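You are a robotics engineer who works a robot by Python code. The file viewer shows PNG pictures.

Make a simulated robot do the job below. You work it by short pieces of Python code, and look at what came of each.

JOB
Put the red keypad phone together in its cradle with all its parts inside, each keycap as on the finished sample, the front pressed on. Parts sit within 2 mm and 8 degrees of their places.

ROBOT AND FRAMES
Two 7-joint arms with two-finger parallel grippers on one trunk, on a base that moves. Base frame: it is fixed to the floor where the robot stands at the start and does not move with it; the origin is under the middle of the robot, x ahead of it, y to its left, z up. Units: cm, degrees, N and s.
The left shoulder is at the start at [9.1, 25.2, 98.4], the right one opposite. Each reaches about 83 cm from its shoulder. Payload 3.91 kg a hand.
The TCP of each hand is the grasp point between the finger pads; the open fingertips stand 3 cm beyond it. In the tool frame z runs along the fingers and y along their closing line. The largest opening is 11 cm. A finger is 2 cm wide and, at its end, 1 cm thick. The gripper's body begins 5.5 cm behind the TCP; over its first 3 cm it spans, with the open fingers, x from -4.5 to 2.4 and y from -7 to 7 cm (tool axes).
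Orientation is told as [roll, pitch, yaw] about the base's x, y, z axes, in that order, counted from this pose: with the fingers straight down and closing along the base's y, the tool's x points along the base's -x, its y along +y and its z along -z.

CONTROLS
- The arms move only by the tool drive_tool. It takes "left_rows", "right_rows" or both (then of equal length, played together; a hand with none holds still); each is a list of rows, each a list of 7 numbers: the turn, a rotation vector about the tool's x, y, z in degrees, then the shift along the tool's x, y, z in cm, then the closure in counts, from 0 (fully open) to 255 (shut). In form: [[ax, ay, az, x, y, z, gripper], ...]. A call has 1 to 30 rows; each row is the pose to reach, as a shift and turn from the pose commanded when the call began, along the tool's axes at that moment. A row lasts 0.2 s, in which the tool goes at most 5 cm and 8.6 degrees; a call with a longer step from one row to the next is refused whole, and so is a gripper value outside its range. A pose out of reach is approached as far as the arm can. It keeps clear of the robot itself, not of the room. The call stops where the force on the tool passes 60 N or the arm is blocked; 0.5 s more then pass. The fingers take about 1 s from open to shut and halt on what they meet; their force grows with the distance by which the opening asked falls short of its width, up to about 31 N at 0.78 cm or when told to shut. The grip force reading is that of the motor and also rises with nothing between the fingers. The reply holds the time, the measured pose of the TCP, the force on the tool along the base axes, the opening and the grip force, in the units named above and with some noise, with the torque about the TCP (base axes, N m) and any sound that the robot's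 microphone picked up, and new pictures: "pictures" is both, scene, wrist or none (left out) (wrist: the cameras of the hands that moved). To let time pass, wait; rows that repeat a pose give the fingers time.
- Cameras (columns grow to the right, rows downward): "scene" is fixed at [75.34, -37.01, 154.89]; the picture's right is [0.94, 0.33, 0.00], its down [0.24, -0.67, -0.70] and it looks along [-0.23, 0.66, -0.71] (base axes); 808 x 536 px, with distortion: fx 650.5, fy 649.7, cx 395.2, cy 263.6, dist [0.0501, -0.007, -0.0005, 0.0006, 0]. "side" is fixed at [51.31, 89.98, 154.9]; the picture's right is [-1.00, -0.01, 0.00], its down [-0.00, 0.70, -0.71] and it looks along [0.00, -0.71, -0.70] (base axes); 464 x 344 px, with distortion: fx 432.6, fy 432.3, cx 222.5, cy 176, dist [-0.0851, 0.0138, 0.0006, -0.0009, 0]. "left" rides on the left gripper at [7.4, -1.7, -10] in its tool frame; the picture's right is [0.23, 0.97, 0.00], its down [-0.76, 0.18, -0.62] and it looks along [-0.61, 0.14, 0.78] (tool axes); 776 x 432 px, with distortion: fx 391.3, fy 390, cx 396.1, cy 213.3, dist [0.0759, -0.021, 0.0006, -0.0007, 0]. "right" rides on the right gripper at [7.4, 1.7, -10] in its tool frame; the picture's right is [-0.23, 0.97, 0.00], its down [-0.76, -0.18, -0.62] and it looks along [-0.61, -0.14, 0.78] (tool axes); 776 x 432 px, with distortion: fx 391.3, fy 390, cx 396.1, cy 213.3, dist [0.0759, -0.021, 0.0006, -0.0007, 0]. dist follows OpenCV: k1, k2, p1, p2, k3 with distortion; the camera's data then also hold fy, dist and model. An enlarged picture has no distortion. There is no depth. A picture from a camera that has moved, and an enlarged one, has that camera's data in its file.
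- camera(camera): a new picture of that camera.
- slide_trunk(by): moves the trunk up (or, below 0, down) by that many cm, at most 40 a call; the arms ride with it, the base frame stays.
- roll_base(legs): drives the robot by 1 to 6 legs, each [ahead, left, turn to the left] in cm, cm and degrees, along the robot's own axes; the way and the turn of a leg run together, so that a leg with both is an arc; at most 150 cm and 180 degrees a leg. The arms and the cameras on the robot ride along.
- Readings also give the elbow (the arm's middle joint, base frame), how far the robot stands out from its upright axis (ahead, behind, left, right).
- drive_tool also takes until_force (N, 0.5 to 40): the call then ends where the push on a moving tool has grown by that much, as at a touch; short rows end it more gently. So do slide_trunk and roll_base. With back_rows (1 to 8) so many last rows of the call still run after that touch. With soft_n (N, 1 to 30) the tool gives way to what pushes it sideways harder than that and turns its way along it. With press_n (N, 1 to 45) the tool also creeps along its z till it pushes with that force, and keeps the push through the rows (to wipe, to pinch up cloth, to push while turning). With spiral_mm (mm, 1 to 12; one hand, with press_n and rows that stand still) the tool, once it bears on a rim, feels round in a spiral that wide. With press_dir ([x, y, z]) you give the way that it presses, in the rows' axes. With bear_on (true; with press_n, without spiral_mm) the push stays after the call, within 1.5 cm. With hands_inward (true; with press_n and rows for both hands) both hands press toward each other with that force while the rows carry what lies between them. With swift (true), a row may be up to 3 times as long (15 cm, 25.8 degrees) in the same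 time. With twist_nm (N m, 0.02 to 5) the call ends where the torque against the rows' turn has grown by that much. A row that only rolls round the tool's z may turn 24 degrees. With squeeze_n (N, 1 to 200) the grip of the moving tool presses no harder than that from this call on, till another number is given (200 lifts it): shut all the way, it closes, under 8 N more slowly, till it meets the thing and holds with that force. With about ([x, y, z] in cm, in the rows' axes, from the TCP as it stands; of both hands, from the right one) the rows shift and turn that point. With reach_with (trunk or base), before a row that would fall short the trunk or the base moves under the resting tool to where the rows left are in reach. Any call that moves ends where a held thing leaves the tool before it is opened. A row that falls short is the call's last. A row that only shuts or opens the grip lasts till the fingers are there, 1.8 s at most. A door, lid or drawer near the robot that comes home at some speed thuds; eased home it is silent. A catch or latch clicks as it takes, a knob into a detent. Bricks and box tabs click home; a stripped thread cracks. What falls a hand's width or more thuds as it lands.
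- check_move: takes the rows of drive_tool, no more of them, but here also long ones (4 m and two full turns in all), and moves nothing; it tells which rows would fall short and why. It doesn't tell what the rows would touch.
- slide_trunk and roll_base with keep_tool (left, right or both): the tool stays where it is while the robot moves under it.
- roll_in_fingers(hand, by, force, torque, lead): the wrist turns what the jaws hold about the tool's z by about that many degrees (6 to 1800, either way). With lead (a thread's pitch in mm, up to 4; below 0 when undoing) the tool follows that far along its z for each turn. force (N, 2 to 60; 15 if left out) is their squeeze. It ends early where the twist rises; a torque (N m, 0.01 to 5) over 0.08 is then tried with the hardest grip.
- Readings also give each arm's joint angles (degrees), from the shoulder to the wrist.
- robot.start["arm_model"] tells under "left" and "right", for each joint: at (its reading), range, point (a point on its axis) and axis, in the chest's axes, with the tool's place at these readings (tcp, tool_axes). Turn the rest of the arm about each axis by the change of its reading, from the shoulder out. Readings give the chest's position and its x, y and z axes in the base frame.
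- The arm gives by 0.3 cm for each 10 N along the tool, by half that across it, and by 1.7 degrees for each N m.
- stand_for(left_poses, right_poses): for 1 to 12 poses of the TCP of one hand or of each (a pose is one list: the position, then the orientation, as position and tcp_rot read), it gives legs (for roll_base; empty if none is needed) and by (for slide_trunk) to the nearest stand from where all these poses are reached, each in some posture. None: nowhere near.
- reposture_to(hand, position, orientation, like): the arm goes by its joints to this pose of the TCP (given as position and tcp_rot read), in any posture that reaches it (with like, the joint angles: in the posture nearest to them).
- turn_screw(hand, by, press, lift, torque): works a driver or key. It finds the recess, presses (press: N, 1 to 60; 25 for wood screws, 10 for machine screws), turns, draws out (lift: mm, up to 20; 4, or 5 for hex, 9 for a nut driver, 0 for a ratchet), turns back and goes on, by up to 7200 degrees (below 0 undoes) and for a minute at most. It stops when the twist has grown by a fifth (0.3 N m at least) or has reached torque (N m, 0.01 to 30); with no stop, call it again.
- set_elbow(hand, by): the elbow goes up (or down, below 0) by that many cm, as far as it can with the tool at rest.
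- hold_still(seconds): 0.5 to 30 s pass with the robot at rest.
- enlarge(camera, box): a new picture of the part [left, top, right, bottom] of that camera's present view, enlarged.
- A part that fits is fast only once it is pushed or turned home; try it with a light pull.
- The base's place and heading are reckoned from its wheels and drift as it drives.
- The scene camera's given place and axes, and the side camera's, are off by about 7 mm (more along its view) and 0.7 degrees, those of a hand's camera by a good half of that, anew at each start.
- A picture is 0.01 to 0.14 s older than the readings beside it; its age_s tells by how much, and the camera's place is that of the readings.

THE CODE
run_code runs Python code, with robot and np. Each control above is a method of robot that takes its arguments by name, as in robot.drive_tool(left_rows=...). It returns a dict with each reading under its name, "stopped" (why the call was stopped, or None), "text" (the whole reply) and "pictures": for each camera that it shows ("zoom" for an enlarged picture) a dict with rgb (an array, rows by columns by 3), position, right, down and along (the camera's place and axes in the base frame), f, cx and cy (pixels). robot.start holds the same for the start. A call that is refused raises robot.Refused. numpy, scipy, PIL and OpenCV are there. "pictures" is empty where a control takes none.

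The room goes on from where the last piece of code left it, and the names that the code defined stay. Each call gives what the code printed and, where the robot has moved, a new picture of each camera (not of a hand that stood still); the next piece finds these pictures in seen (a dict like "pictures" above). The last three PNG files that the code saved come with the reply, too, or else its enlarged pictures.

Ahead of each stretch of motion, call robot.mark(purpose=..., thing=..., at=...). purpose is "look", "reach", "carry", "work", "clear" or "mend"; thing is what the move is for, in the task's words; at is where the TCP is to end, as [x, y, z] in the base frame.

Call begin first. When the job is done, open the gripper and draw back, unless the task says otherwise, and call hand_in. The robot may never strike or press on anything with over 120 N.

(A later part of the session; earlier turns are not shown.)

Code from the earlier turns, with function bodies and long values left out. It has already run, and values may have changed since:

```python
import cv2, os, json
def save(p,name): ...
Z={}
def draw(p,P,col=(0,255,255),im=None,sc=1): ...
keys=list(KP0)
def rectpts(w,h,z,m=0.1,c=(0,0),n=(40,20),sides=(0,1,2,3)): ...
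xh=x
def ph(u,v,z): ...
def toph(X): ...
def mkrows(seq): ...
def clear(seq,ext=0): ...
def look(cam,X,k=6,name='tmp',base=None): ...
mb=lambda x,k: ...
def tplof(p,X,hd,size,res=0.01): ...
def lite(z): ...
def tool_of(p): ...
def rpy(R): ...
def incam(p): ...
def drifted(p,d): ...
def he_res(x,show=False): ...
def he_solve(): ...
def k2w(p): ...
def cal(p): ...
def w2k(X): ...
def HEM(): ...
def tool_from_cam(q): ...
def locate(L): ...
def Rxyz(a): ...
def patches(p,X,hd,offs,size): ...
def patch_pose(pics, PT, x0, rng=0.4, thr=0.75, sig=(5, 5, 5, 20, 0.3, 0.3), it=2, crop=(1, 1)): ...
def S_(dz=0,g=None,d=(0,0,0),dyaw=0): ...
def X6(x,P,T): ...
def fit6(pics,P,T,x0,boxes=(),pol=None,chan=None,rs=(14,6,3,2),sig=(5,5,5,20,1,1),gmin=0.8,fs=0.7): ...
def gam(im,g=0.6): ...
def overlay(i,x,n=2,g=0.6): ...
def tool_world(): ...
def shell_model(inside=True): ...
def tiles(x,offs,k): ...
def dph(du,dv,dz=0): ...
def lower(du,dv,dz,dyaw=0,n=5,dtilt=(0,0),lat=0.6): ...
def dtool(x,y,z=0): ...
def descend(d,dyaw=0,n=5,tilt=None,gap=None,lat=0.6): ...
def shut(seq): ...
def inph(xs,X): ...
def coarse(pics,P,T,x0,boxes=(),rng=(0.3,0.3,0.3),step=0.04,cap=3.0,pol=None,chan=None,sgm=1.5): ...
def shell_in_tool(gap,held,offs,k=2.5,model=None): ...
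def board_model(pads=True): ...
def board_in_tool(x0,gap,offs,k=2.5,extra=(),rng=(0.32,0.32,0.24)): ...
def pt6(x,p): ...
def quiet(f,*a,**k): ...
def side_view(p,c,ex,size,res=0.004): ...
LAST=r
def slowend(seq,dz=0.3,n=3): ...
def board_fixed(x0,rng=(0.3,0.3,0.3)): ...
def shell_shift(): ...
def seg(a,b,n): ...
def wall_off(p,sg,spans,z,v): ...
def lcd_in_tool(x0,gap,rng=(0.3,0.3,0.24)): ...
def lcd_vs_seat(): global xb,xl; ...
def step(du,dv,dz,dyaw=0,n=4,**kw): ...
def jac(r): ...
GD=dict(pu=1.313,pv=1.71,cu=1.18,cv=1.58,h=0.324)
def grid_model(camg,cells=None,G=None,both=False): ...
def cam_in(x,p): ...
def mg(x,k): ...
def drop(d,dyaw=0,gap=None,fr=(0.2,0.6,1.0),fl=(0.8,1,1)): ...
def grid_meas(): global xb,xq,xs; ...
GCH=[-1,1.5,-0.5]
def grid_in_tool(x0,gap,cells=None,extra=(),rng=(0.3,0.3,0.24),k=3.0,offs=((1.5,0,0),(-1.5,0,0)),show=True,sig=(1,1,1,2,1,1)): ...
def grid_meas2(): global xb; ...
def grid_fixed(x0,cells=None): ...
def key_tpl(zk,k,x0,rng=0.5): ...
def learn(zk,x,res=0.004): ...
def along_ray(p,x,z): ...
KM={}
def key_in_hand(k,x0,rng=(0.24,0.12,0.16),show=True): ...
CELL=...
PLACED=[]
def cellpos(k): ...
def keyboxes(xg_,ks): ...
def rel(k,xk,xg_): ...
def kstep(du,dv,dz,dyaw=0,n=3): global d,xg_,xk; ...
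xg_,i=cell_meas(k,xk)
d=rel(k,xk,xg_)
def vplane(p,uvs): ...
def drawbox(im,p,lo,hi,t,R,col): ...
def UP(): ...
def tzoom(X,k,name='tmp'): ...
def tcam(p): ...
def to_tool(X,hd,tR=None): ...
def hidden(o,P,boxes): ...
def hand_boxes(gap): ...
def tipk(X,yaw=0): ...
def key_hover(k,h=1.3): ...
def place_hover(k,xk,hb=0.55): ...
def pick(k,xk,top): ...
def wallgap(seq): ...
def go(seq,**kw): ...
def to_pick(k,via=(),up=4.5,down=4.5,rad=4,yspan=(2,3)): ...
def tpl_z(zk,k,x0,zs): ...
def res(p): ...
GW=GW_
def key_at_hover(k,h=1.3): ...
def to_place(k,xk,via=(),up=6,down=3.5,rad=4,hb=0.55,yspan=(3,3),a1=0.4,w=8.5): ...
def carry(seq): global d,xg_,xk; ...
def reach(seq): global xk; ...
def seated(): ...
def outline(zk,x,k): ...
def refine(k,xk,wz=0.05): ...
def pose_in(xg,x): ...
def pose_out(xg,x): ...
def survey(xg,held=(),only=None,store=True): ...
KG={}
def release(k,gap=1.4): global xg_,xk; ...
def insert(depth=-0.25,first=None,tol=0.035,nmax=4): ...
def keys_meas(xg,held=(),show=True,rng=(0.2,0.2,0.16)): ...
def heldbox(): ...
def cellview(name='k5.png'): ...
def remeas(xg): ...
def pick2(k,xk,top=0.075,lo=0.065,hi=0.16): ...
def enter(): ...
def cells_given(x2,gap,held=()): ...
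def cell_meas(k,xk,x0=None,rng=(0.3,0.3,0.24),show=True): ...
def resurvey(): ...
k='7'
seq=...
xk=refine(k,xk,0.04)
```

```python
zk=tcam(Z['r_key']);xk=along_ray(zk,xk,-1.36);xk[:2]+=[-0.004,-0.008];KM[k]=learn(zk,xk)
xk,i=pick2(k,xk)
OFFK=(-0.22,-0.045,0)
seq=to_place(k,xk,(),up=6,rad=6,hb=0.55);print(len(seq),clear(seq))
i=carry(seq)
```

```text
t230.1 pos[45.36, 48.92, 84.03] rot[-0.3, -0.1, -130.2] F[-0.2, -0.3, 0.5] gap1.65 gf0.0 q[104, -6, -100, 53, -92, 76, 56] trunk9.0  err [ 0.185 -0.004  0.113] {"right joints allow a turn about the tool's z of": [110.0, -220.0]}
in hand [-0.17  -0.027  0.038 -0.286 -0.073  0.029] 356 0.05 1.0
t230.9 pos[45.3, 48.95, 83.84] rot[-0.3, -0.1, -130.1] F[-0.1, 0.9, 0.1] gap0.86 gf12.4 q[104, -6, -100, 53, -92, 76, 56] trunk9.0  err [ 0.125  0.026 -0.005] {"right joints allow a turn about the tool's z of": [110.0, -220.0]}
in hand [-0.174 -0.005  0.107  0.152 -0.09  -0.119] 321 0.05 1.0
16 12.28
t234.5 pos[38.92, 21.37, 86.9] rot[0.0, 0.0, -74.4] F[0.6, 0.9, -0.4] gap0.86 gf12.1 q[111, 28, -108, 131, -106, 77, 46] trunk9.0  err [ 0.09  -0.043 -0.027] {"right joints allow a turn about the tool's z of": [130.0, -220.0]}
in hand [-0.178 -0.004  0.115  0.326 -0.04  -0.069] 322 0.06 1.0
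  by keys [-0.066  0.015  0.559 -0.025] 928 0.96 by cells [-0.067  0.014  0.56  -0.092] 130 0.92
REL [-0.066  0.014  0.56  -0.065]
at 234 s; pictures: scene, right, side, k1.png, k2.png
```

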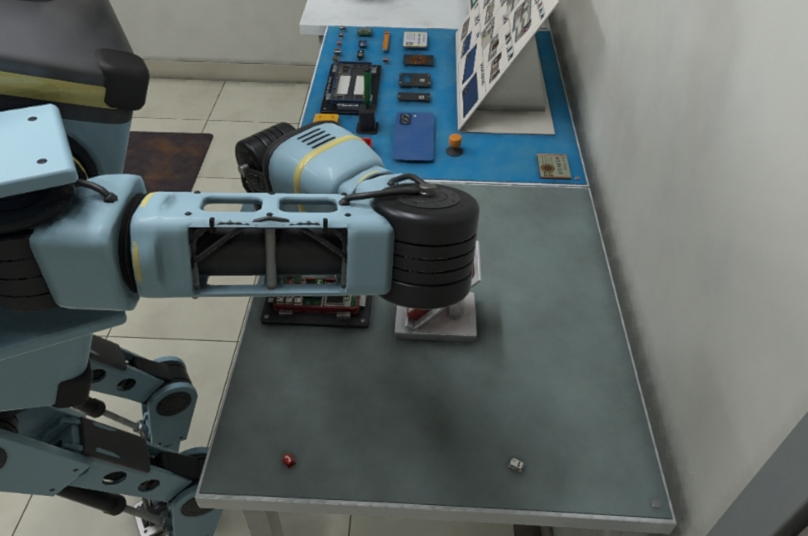

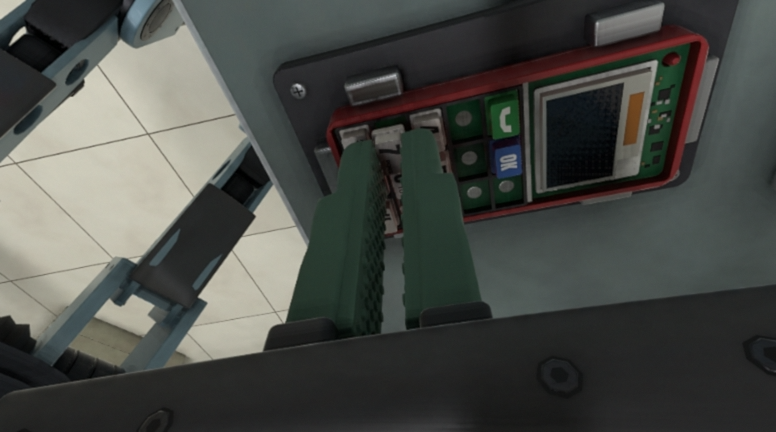

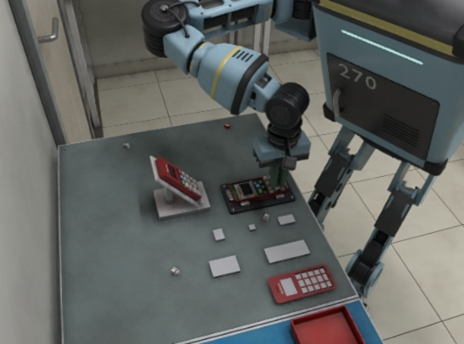

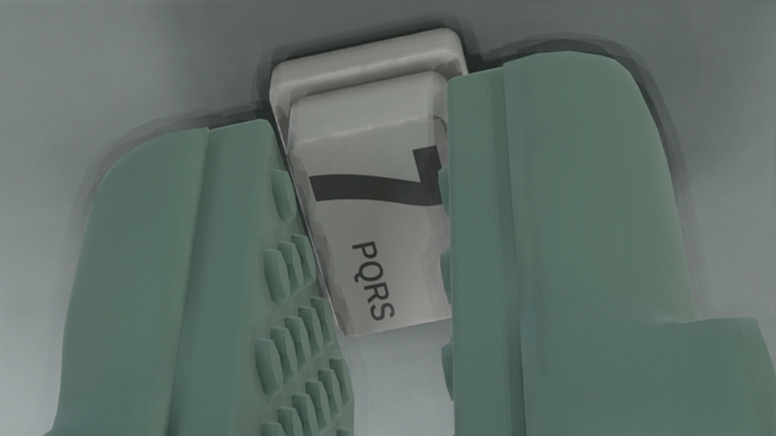

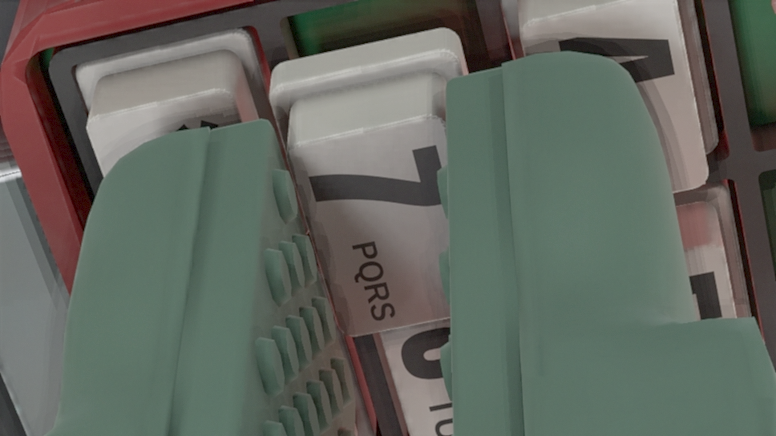

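```python
kstep(0.015,0.0,-0.41,0)
if max(abs(d[0]),abs(d[1]))<0.036: enter()
```

```text
by keys [ 0.03   0.016  0.121 -0.01 ] 957 0.99 by cells [ 0.03   0.01   0.121 -0.055] 109 0.94
cmd [ 0.015  0.    -0.41   0.   ] REL [ 0.03   0.012  0.121 -0.037] F [0.647 0.438 0.8  ] key [-0.178 -0.004  0.115  0.333 -0.022 -0.066] 1.0 grid 957 0.99 [-0.381 -0.106]
  by keys [ 0.02  -0.012 -0.2    0.186] 944 0.99 by cells [ 0.016 -0.003 -0.199 -0.081] 102 0.9
cmd [-0.012 -0.005 -0.311  0.   ] REL [ 0.017 -0.007 -0.199  0.026] F [-0.525 -1.098 -0.7  ] key [-0.176 -0.004  0.117  0.344  0.006  0.252] 1.0 grid 944 0.99 [-0.439  0.139]
at 237 s; pictures: scene, right, side, k3.png
```

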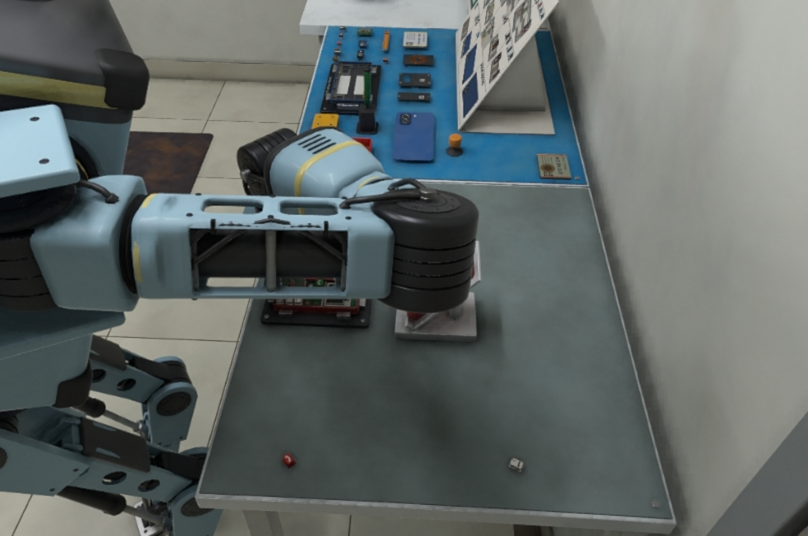

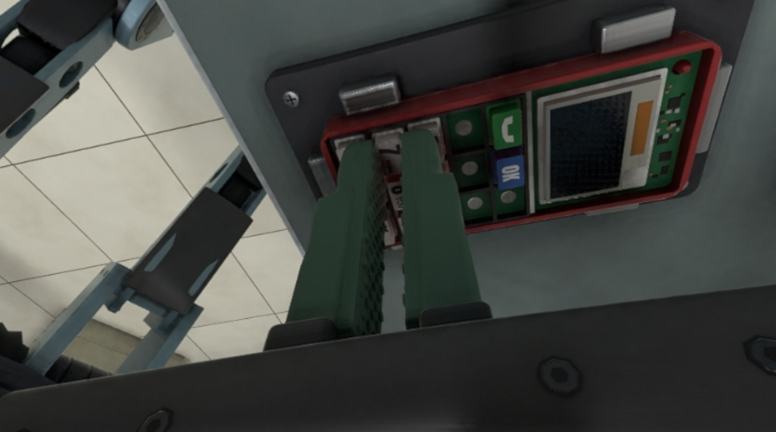

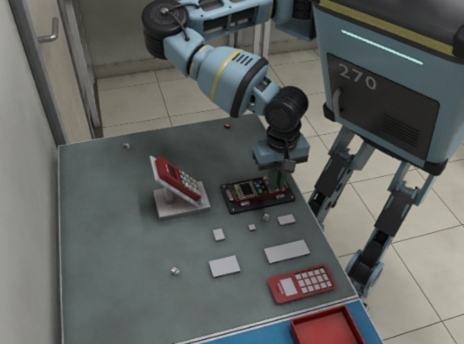

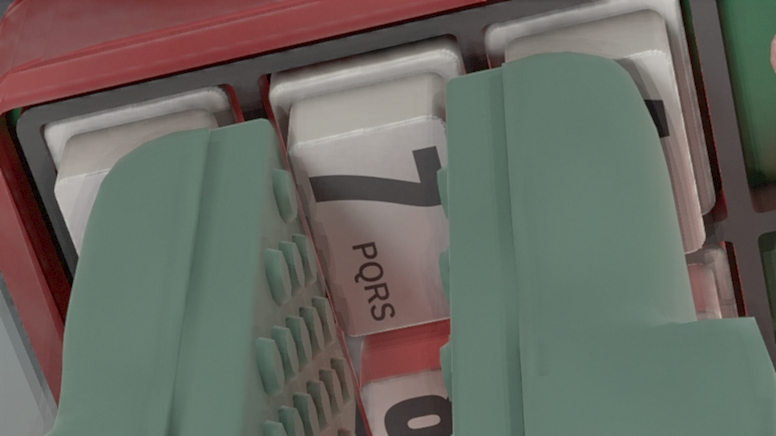

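```python
release(k);assert seated();resurvey()
k='3'
for via in [(),(ph(8,10,90),),(ph(9,13,90),)]:
    seq=to_pick(k,via,rad=8);tx=robot.check_move(right_rows=mkrows(seq))['text'];print(len(seq),clear(seq),tx[:100])
    if 'every' in tx and clear(seq)>2.5: break
reach(seq);xk0=xk.copy();xk=refine(k,xk,0.04)
```

```text
t237.1 pos[39.01, 21.48, 86.03] rot[0.0, -0.1, -74.4] F[-0.7, -0.5, 0.3] gap1.35 gf0.0 q[110, 28, -109, 130, -107, 77, 45] trunk9.0  err [ 0.176  0.071 -0.176] {'left_mean force': [-0.23, -0.01, 0.04], 'right_mean force': [-0.28, 0.09, -0.27], "right joints allow a turn about the tool's z of": [130.0, -220.0]}
in hand [-0.186 -0.12  -0.026  2.104 -0.327 -0.029] 356 0.05 1.0
seat [ 0.017 -0.074 -0.443  1.344]
keys [ 1.436  1.19  -0.466 90.762  0.576 -0.567] 1552 0.24 0.89
keys in frame [-0.007 -0.01   0.     0.046  0.     0.   ] 59 0.92
green vis 1.00 [ 0.009 -0.055  0.374  0.202 -0.622 -0.803] 356 1.0
ok vis 1.00 [ 0.048 -0.066  0.384  0.535 -0.56  -0.678] 356 1.0
9 vis 0.80 [-0.01  -0.029  0.463  0.132 -0.711 -0.594] 288 0.99
8 vis 1.00 [-0.021 -0.098  0.405  0.2   -0.523 -0.582] 356 1.0
7 vis 1.00 [ 0.029 -0.066  0.436  1.34  -0.923 -0.575] 356 1.0
14 5.88 every row is in reach
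t240.3 pos[60.84, 42.46, 85.3] rot[0.2, -0.1, -35.0] F[0.4, 0.0, -1.0] gap2.03 gf0.0 q[108, 11, -102, 56, -88, 75, -54] trunk9.0  err [ 0.113 -0.054 -0.042] {"right joints allow a turn about the tool's z of": [220.0, -110.0]}
3 tpl 0.947 [-0.344 -0.031 -1.204  0.235] z cmd/read/(map)/scale [-1.3, -1.12, -1.21]
outline z -1.237 inl 1.0 diff [-0.021  0.005  0.293]
at 240 s; pictures: scene, right, side, k4.png, k1.png
```

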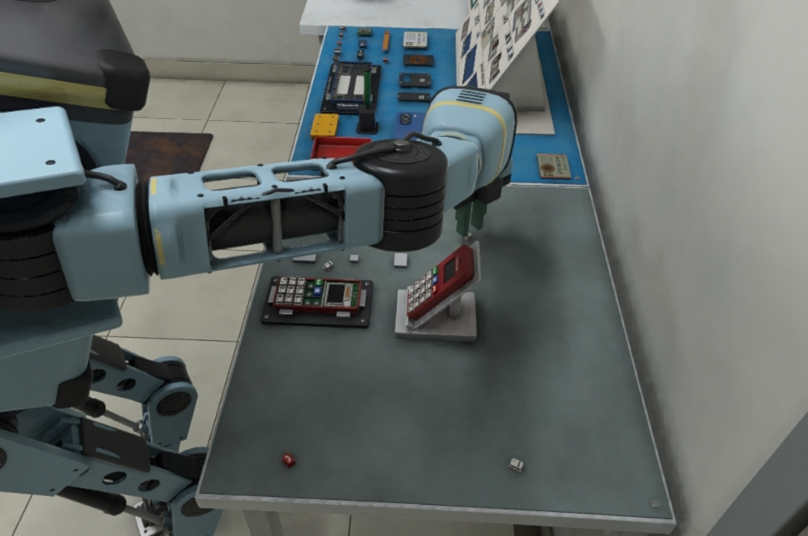

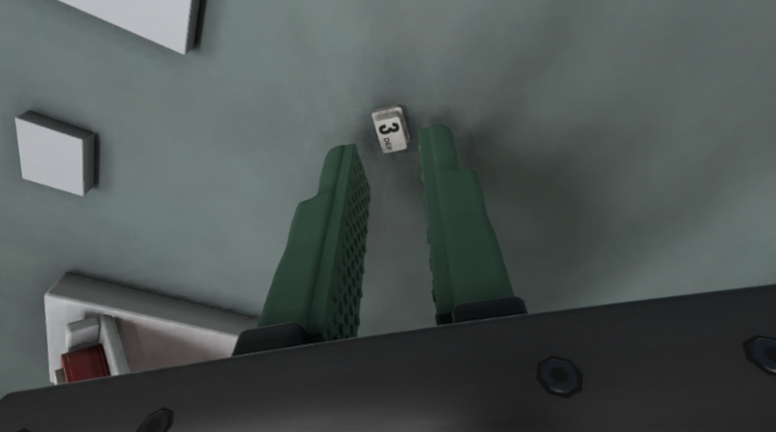

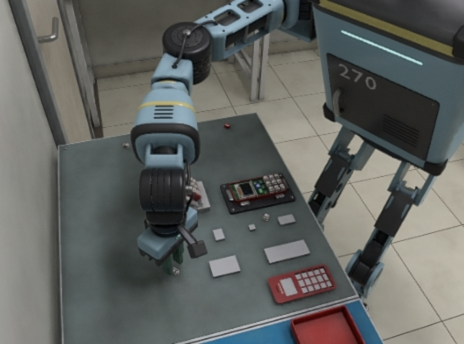

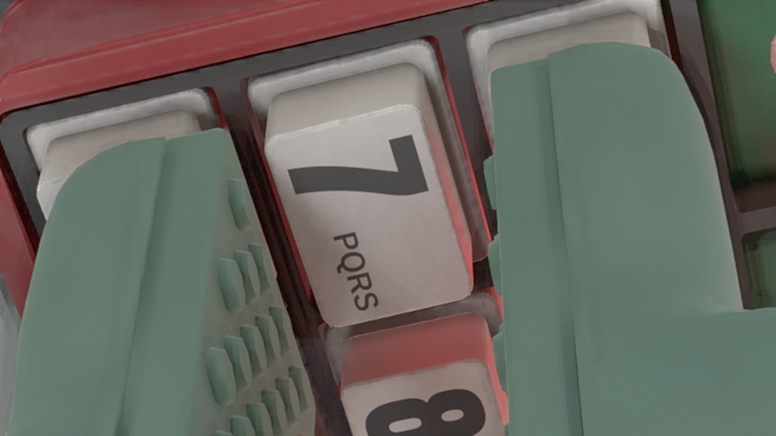

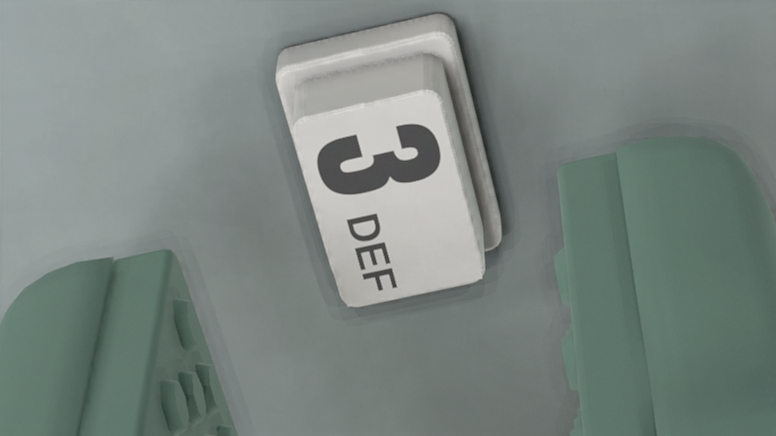

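```python
for j in ['green','ok','9','8']: KG[j]=KG[j][:-1]
del KG['7']
print({j:(np.mean(L,0)-np.r_[cellpos(j),-90,0,0]).round(3) for j,L in KG.items()})
print(shell_shift())
a=look('scene',GW[:3]);b=look('side',GW[:3]);save(gam(a['rgb']),'k5.png');save(cv2.resize(gam(b['rgb']),None,fx=2,fy=2,interpolation=cv2.INTER_CUBIC),'k6.png')
```

```text
{'green': array([-0.012,  0.015,  0.494,  0.093, -0.482, -0.428]), 'ok': array([ 0.004,  0.007,  0.478,  0.251, -0.12 , -0.048]), '4': array([-0.018,  0.005,  0.543,  0.421,  0.506,  0.536]), '*': array([-0.037,  0.008,  0.524,  0.196, -0.488,  0.554]), '5': array([-0.019,  0.005,  0.503,  0.201, -0.067,  0.171]), '0': array([-0.041,  0.01 ,  0.492, -0.268,  0.115,  0.376]), '6': array([-0.011, -0.016,  0.476, -0.154,  0.17 ,  0.141]), '#': array([ 0.012,  0.068,  0.544, -0.019, -0.179,  0.2  ]), '9': array([ 0.009,  0.015,  0.516,  0.893, -0.223,  0.076]), '8': array([-0.01 , -0.026,  0.495,  0.139, -0.08 ,  0.277])}
[[ 0.047 -0.07   0.856]
 [ 0.02  -0.004  0.989]
 [ 0.021  0.009  0.985]
 [ 0.021 -0.019  0.857]]
at 240 s; pictures: k5.png, k6.png
```

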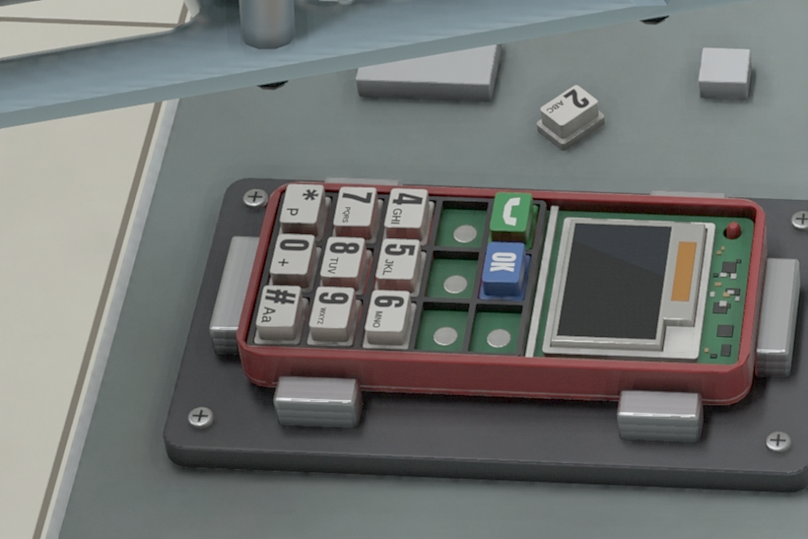

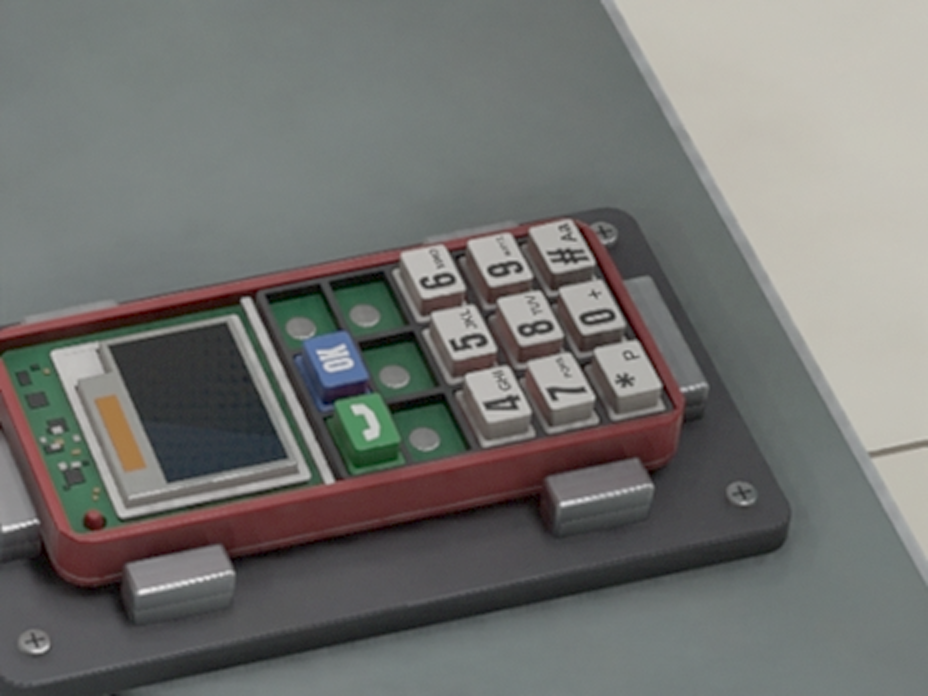

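```python
KZ={j:np.mean(L,0)[2] for j,L in KG.items()};KZ['7']=0.53
xk,i=pick2(k,xk)
OFFK=(-0.21,-0.04,0)
for via in [(),(ph(8,10,90),),(ph(7,11,90),)]:
    seq=to_place(k,xk,via,up=6,rad=8,hb=0.55);print(len(seq),clear(seq))
    if clear(seq)>2.5:break
i=carry(seq)
survey(xg_,held=heldbox(),store=False)
```

```text
t241.4 pos[60.59, 42.63, 84.0] rot[0.0, -0.1, -34.7] F[-0.3, -0.7, 0.8] gap1.63 gf0.1 q[107, 10, -102, 55, -88, 74, -54] trunk9.0  err [ 0.001  0.054 -0.053] {"right joints allow a turn about the tool's z of": [230.0, -110.0]}
in hand [-0.098 -0.039 -0.062  0.046  0.     0.028] 356 0.05 1.0
t242.5 pos[60.74, 42.64, 83.91] rot[0.0, -0.1, -34.8] F[-0.2, -0.7, -0.3] gap0.86 gf12.7 q[106, 11, -102, 55, -89, 74, -54] trunk9.0  err [0.151 0.064 0.029] {"right joints allow a turn about the tool's z of": [230.0, -110.0]}
in hand [-0.171 -0.024  0.195 -0.151 -1.284  0.277] 326 0.08 1.0
16 4.52
t246.0 pos[42.29, 18.91, 86.86] rot[-0.2, -0.2, -74.1] F[0.2, 0.2, -0.5] gap0.86 gf12.1 q[112, 36, -110, 134, -106, 76, 40] trunk9.0  err [-0.021  0.06   0.023] {"right joints allow a turn about the tool's z of": [140.0, -220.0]}
in hand [-0.174 -0.023  0.193 -0.023 -1.24   0.226] 327 0.1 1.0
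  by keys [-0.015  0.073  0.618 -0.013] 2776 0.67 by cells [-0.07   0.052  0.618 -0.077] 96 0.66
REL [-0.015  0.073  0.618 -0.013]
green vis 1.00 [-0.012  0.029  0.547  0.612  0.524  0.188] 356 1.0
ok vis 1.00 [0.037 0.02  0.521 0.917 0.415 0.343] 356 1.0
5 vis 1.00 [ 0.045 -0.     0.514  0.897  0.375  0.857] 356 1.0
4 vis 1.00 [-0.001  0.013  0.587  0.801  0.764  1.258] 356 1.0
* vis 1.00 [-0.038  0.006  0.512  0.981  0.079  0.665] 356 1.0
0 vis 1.00 [ 0.021 -0.003  0.475  0.627  0.458  0.859] 356 1.0
# vis 1.00 [-0.002  0.     0.484  1.459  0.417  0.711] 356 1.0
9 vis 1.00 [-0.002  0.027  0.501  0.562  0.313  0.614] 356 1.0
8 vis 1.00 [-0.026 -0.022  0.497  0.523  0.503  0.797] 356 1.0
7 vis 1.00 [ 0.01  -0.016  0.535  1.817  0.13   0.316] 356 1.0
at 246 s; pictures: scene, right, side, k1.png, k2.png
```

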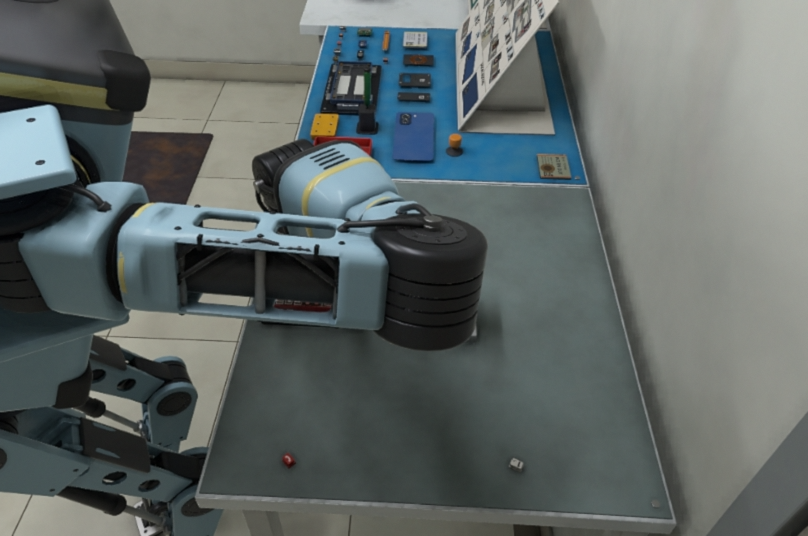

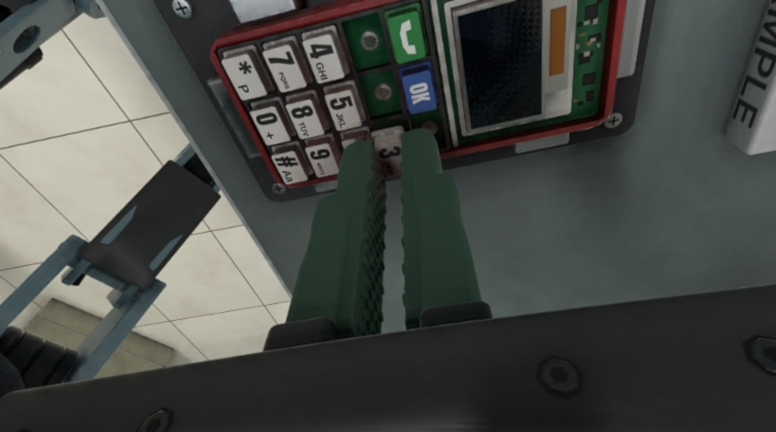

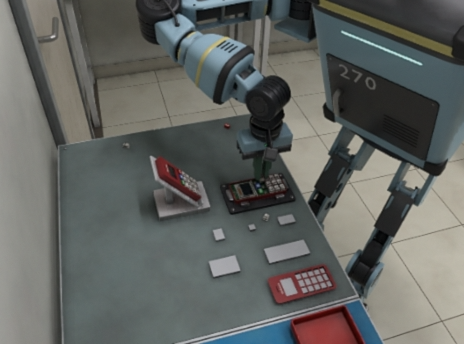

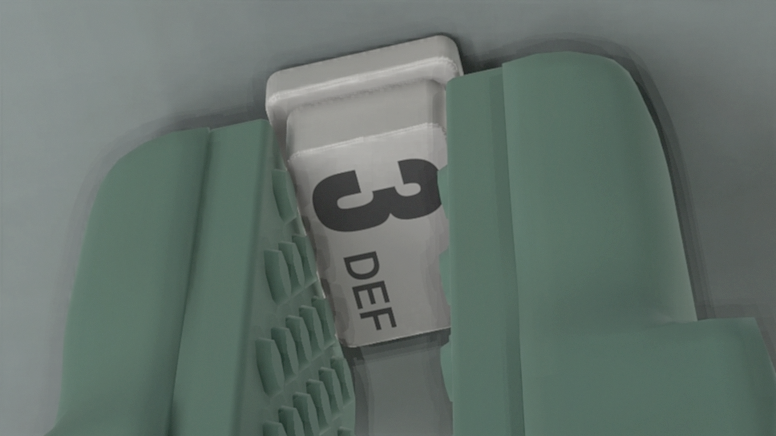

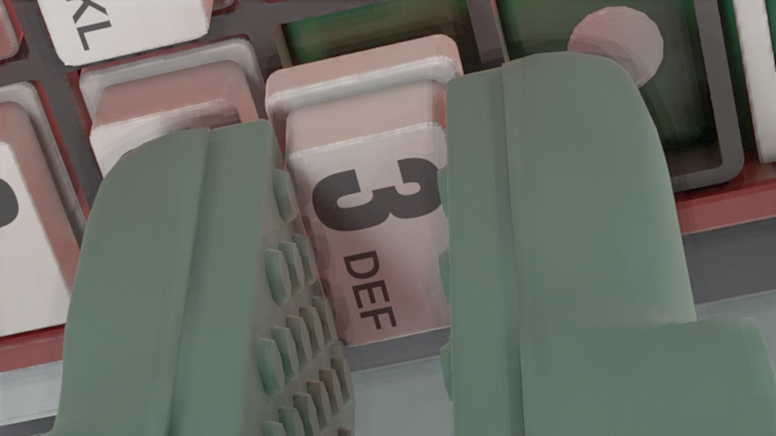

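```python
print(xg_,to_tool(GW[:3],GW[3]))
x0=xg_.copy();x0[2]+=0.012;x0[3]+=0.5;x0[4:]=(-0.25,-0.15)
cells=[CELL[j] for j in keys if j not in PLACED]
pics=[tcam(tzoom(pt6(x0,[1.6,0.5,0]),4.0)),tcam(tzoom(pt6(x0,[1.9,-1.0,0]),5.0))];Pg,Tg=grid_model(cam_in(x0,pics[0]),cells);bx=hand_boxes(0.87)+heldbox()+keyboxes(x0,PLACED)
x1=coarse(pics,Pg,Tg,x0,bx,rng=(0.12,0.12,0),step=0.01,pol=1,chan=GCH,cap=1.5);print(x1)
x1,i=fit6(pics,Pg,Tg,x1,bx,pol=1,chan=GCH,rs=(4,3,2),sig=(1,1,0.001,1,0.002,0.002),gmin=1.0);print(x1,i['n'],i['inl'],i['med'],rel(k,xk,x1))
im=[draw(p,np.vstack([X6(x1,*rectpts(GD['cu'],GD['cv'],0,0.08,c=np.array(c)*[1.313,1.71],n=(20,25)))[0] for c in cells]),col=(255,255,0),im=draw(p,i['m'](x1,n_)[0],im=cv2.resize(gam(p['rgb']),None,fx=1.5,fy=1.5,interpolation=cv2.INTER_CUBIC),sc=1.5),sc=1.5) for n_,p in enumerate(pics)]
save(np.vstack(im),'k5.png')
```

```text
[-1.809 -1.339 -1.314 89.99  -0.435  0.127] [-1.807 -1.309 -1.275 90.043  0.139 -0.107]
[-1.819 -1.299 -1.302 90.49  -0.25  -0.15 ]
[-1.839 -1.3   -1.303 89.873 -0.25  -0.15 ] 82 0.5609756097560976 0.49126203391571677 [-0.047  0.048  0.605  0.104]
at 246 s; pictures: k5.png
```

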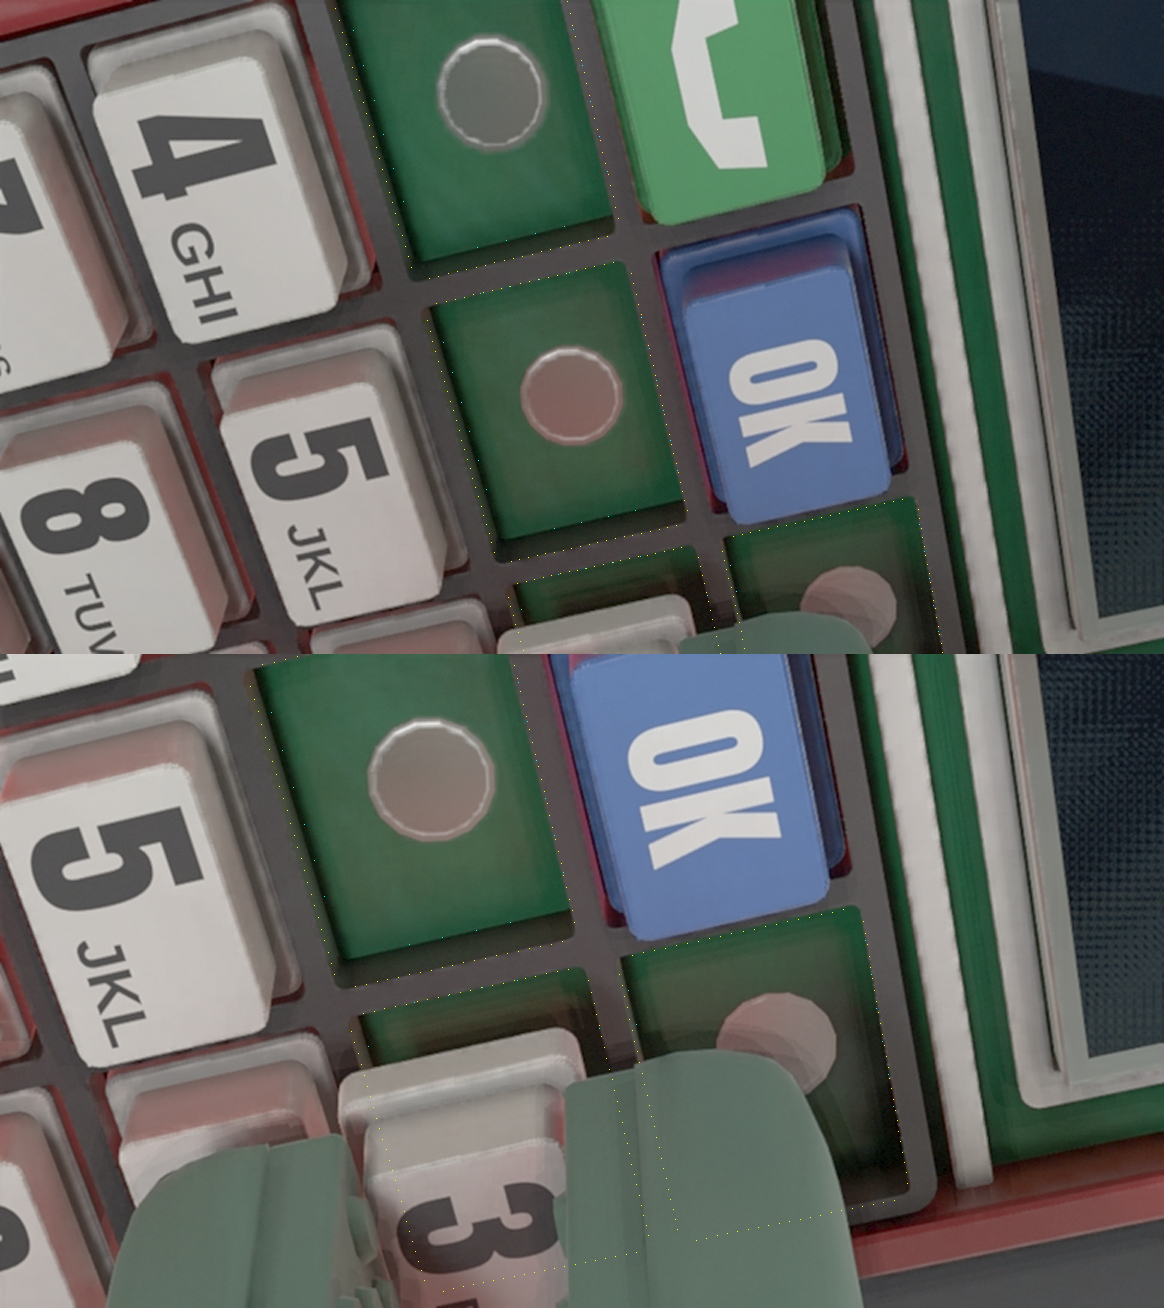

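```python
x1[1]-=0.008
KG={};survey(x1,held=heldbox());xg_=x1.copy();d=rel(k,xk,xg_);print(d)
def cell_meas(k,xk,x0=None,rng=(0.3,0.3,0.24),show=True):
    x0=to_tool(GW[:3],GW[3]) if x0 is None else x0
    held=[((xk[0]-0.78,-0.57,xk[2]-0.92),(xk[0]+0.78,0.57,xk[2]+0.02))]
    x2,i2=keys_meas(x0,held,show=False,rng=rng)
    try: x1,i=cells_given(x2,0.87,held)
    except Exception as e: x1,i=x2,dict(n=0,inl=0)
    print('  by keys',rel(k,xk,x2),i2['n'],round(i2['inl'],2),'by cells',rel(k,xk,x1),i['n'],round(i['inl'],2))
    return x2,i2
kstep(0.01,-0.025,-0.46,0);cellview()
```

```text
green vis 1.00 [-0.043  0.001  0.501  0.738  0.164 -0.552] 356 1.0
ok vis 1.00 [ 0.01  -0.003  0.497  1.05   0.172  0.171] 356 1.0
5 vis 1.00 [ 0.017 -0.029  0.501  1.016  0.099  0.669] 356 1.0
4 vis 1.00 [-0.033 -0.016  0.568  0.915  0.475  1.057] 356 1.0
* vis 1.00 [-0.07  -0.027  0.505  1.058 -0.313  0.68 ] 356 1.0
0 vis 1.00 [-0.008 -0.037  0.476  0.741  0.181  0.676] 356 1.0
# vis 1.00 [-0.028 -0.035  0.486  1.578  0.108  0.514] 356 1.0
9 vis 1.00 [-0.031 -0.01   0.493  0.707  0.048  0.298] 356 1.0
8 vis 1.00 [-0.054 -0.053  0.491  0.643  0.233  0.602] 356 1.0
7 vis 1.00 [-0.021 -0.047  0.524  1.932 -0.136  0.135] 356 1.0
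[-0.039  0.048  0.605  0.104]
  by keys [ 0.016 -0.093  0.079  0.149] 3261 1.0 by cells [ 0.002 -0.09   0.079 -0.371] 90 0.72
cmd [ 0.01  -0.025 -0.46   0.   ] REL [ 0.016 -0.093  0.079  0.149] F [ 1.114  0.615 -0.3  ] key [-0.173 -0.024  0.191 -0.011 -1.245  0.222] 1.0 grid 3261 1.0 [-0.201 -0.194]
at 247 s; pictures: scene, right, side, k3.png, k5.png
```

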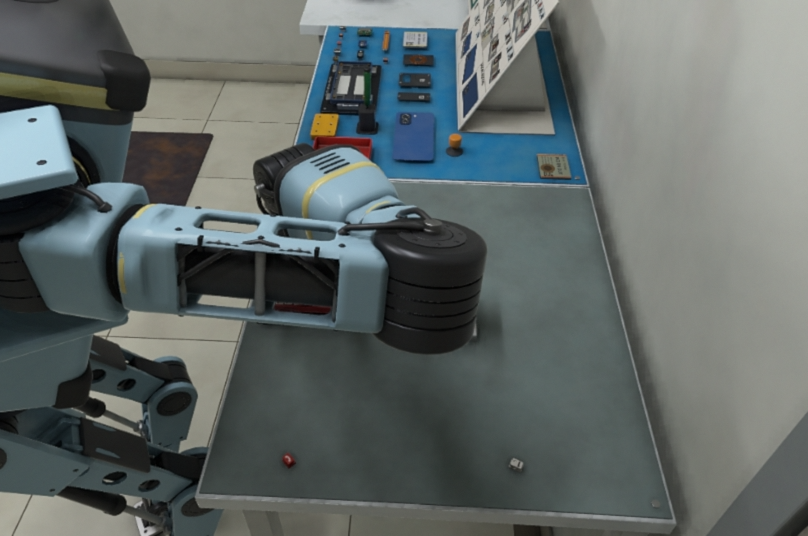

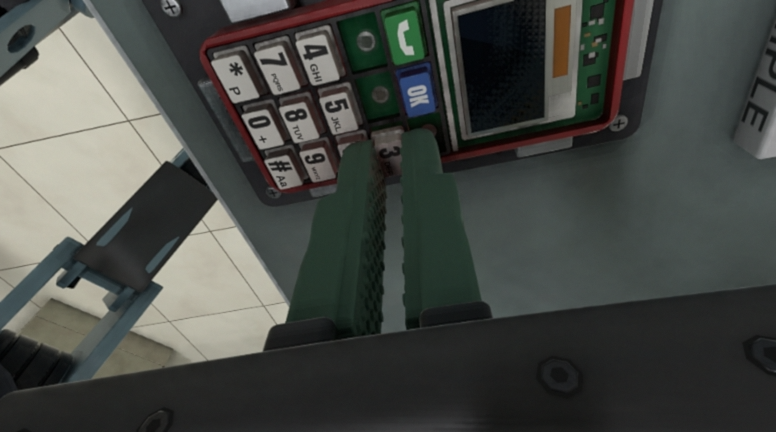

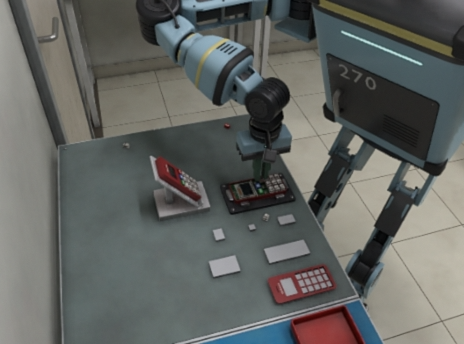

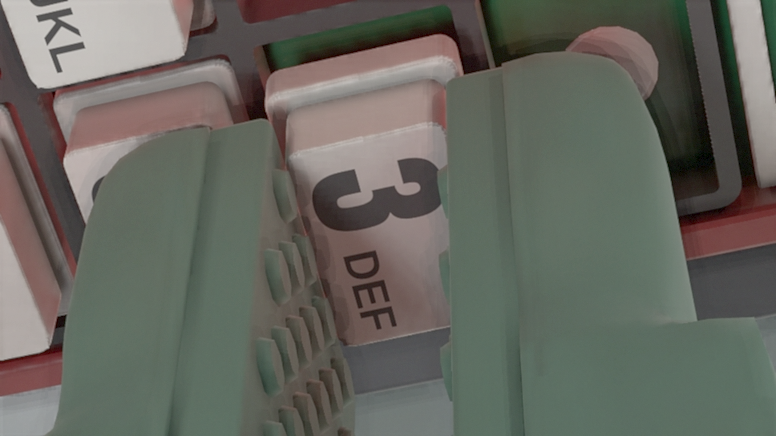

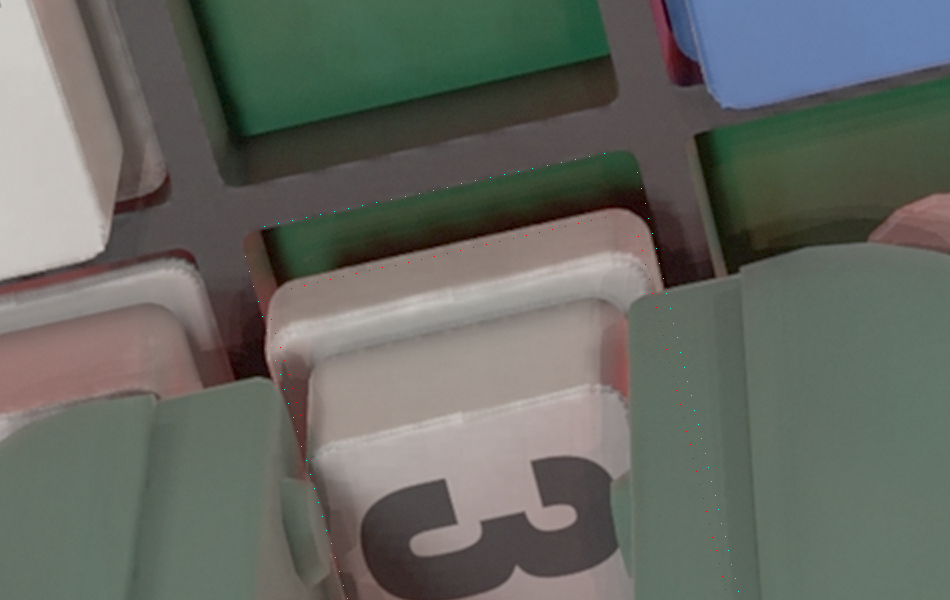

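```python
kstep(-0.005,0.07,-0.02,0,n=2)
if max(abs(d[0]),abs(d[1]+0.01))<0.04: enter()
cellview()
```

```text
by keys [0.03  0.008 0.086 0.133] 3293 1.0 by cells [ 0.019  0.011  0.086 -0.357] 85 0.71
cmd [-0.005  0.07  -0.02   0.   ] REL [0.03  0.008 0.086 0.133] F [-0.028 -0.096  0.4  ] key [-0.174 -0.023  0.192 -0.006 -1.247  0.237] 1.0 grid 3293 1.0 [-0.245 -0.159]
  by keys [ 0.036  0.016 -0.153  0.139] 3104 0.74 by cells [ 0.018 -0.001 -0.152  0.078] 78 0.6
cmd [-0.012 -0.003 -0.199  0.   ] REL [ 0.036  0.016 -0.153  0.139] F [ 0.177 -0.467 -0.7  ] key [-0.174 -0.023  0.193  0.021 -1.237  0.239] 1.0 grid 3104 0.74 [-0.234 -0.211]
at 248 s; pictures: scene, side, k3.png, k5.png
```

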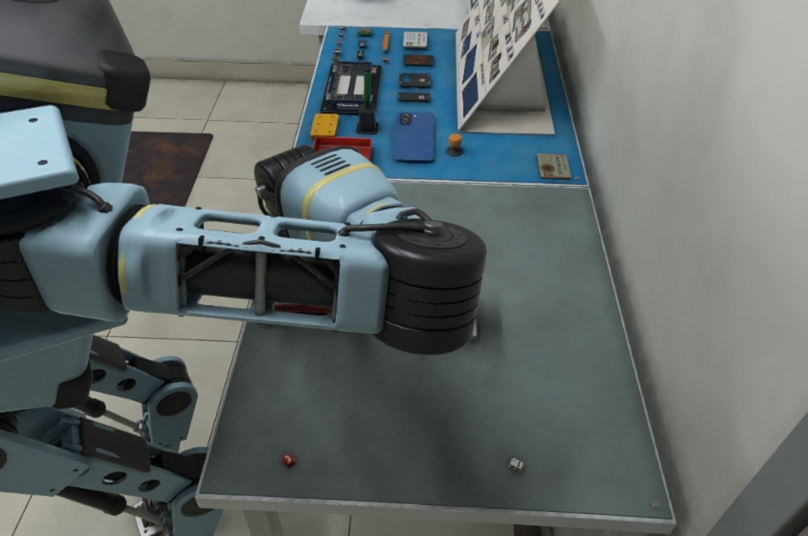

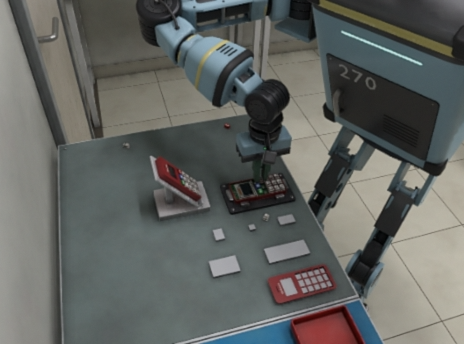

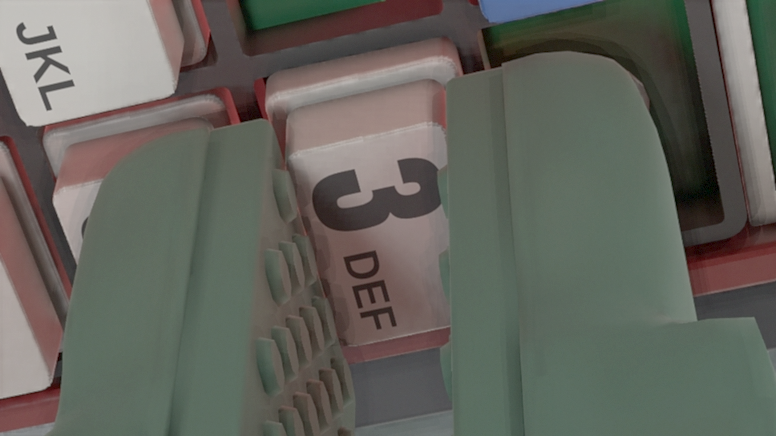

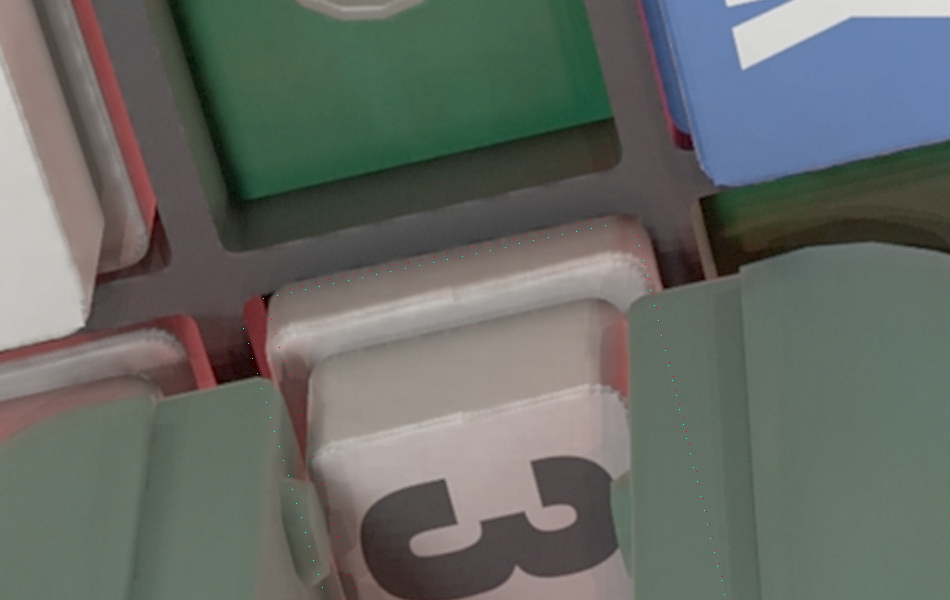

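```python
def plane_by_keys(xg,held=()):
    global KG
    K0=KG;KG={};quiet(survey,xg,held=held) if False else survey(xg,held=held);K1=KG;KG=K0
    dz={j:K1[j][0][2]-KZ[j] for j in K1 if j in KZ};return K1,dz
release(k)
K1,dz=plane_by_keys(xg_);print({j:round(v,3) for j,v in dz.items()})
```

```text
t248.9 pos[42.47, 19.0, 86.13] rot[0.3, -0.2, -74.1] F[0.0, -0.4, 0.9] gap1.34 gf0.1 q[111, 36, -111, 133, -108, 76, 40] trunk9.0  err [ 0.177  0.111 -0.028] {'left_mean force': [0.25, -0.11, -0.15], 'right_mean force': [-0.18, 0.33, 0.63], "right joints allow a turn about the tool's z of": [140.0, -220.0]}
in hand [-0.153 -0.158 -0.085  0.704 -0.179  0.099] 356 0.07 1.0
seat [-0.063 -0.009 -0.427  0.835]
green vis 1.00 [-0.038  0.005  0.529  0.97   0.295  0.017] 356 1.0
ok vis 1.00 [-0.019 -0.004  0.502  0.965  0.284  0.226] 356 1.0
5 vis 1.00 [-0.032 -0.025  0.497  1.131  0.248  0.427] 356 1.0
4 vis 1.00 [-0.034 -0.02   0.561  1.051  0.58   1.143] 356 1.0
* vis 1.00 [-0.068 -0.033  0.503  1.017 -0.087  0.779] 356 1.0
0 vis 1.00 [-0.058 -0.04   0.47   0.949  0.325  0.723] 356 1.0
# vis 1.00 [-0.031 -0.044  0.484  0.506  0.257  0.582] 356 1.0
9 vis 0.85 [-0.022 -0.023  0.493  0.734  0.188  0.471] 301 1.0
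8 vis 1.00 [-0.045 -0.045  0.485  0.815  0.365  0.696] 356 1.0
7 vis 1.00 [-0.049 -0.049  0.526  1.066  0.026  0.241] 356 1.0
3 vis 1.00 [-0.067 -0.015  0.453  0.84   0.284  0.446] 356 1.0
{'green': np.float64(0.035), 'ok': np.float64(0.024), '5': np.float64(-0.006), '4': np.float64(0.017), '*': np.float64(-0.02), '0': np.float64(-0.023), '#': np.float64(-0.061), '9': np.float64(-0.024), '8': np.float64(-0.01), '7': np.float64(-0.004)}
at 249 s; pictures: scene, right, side, k4.png
```

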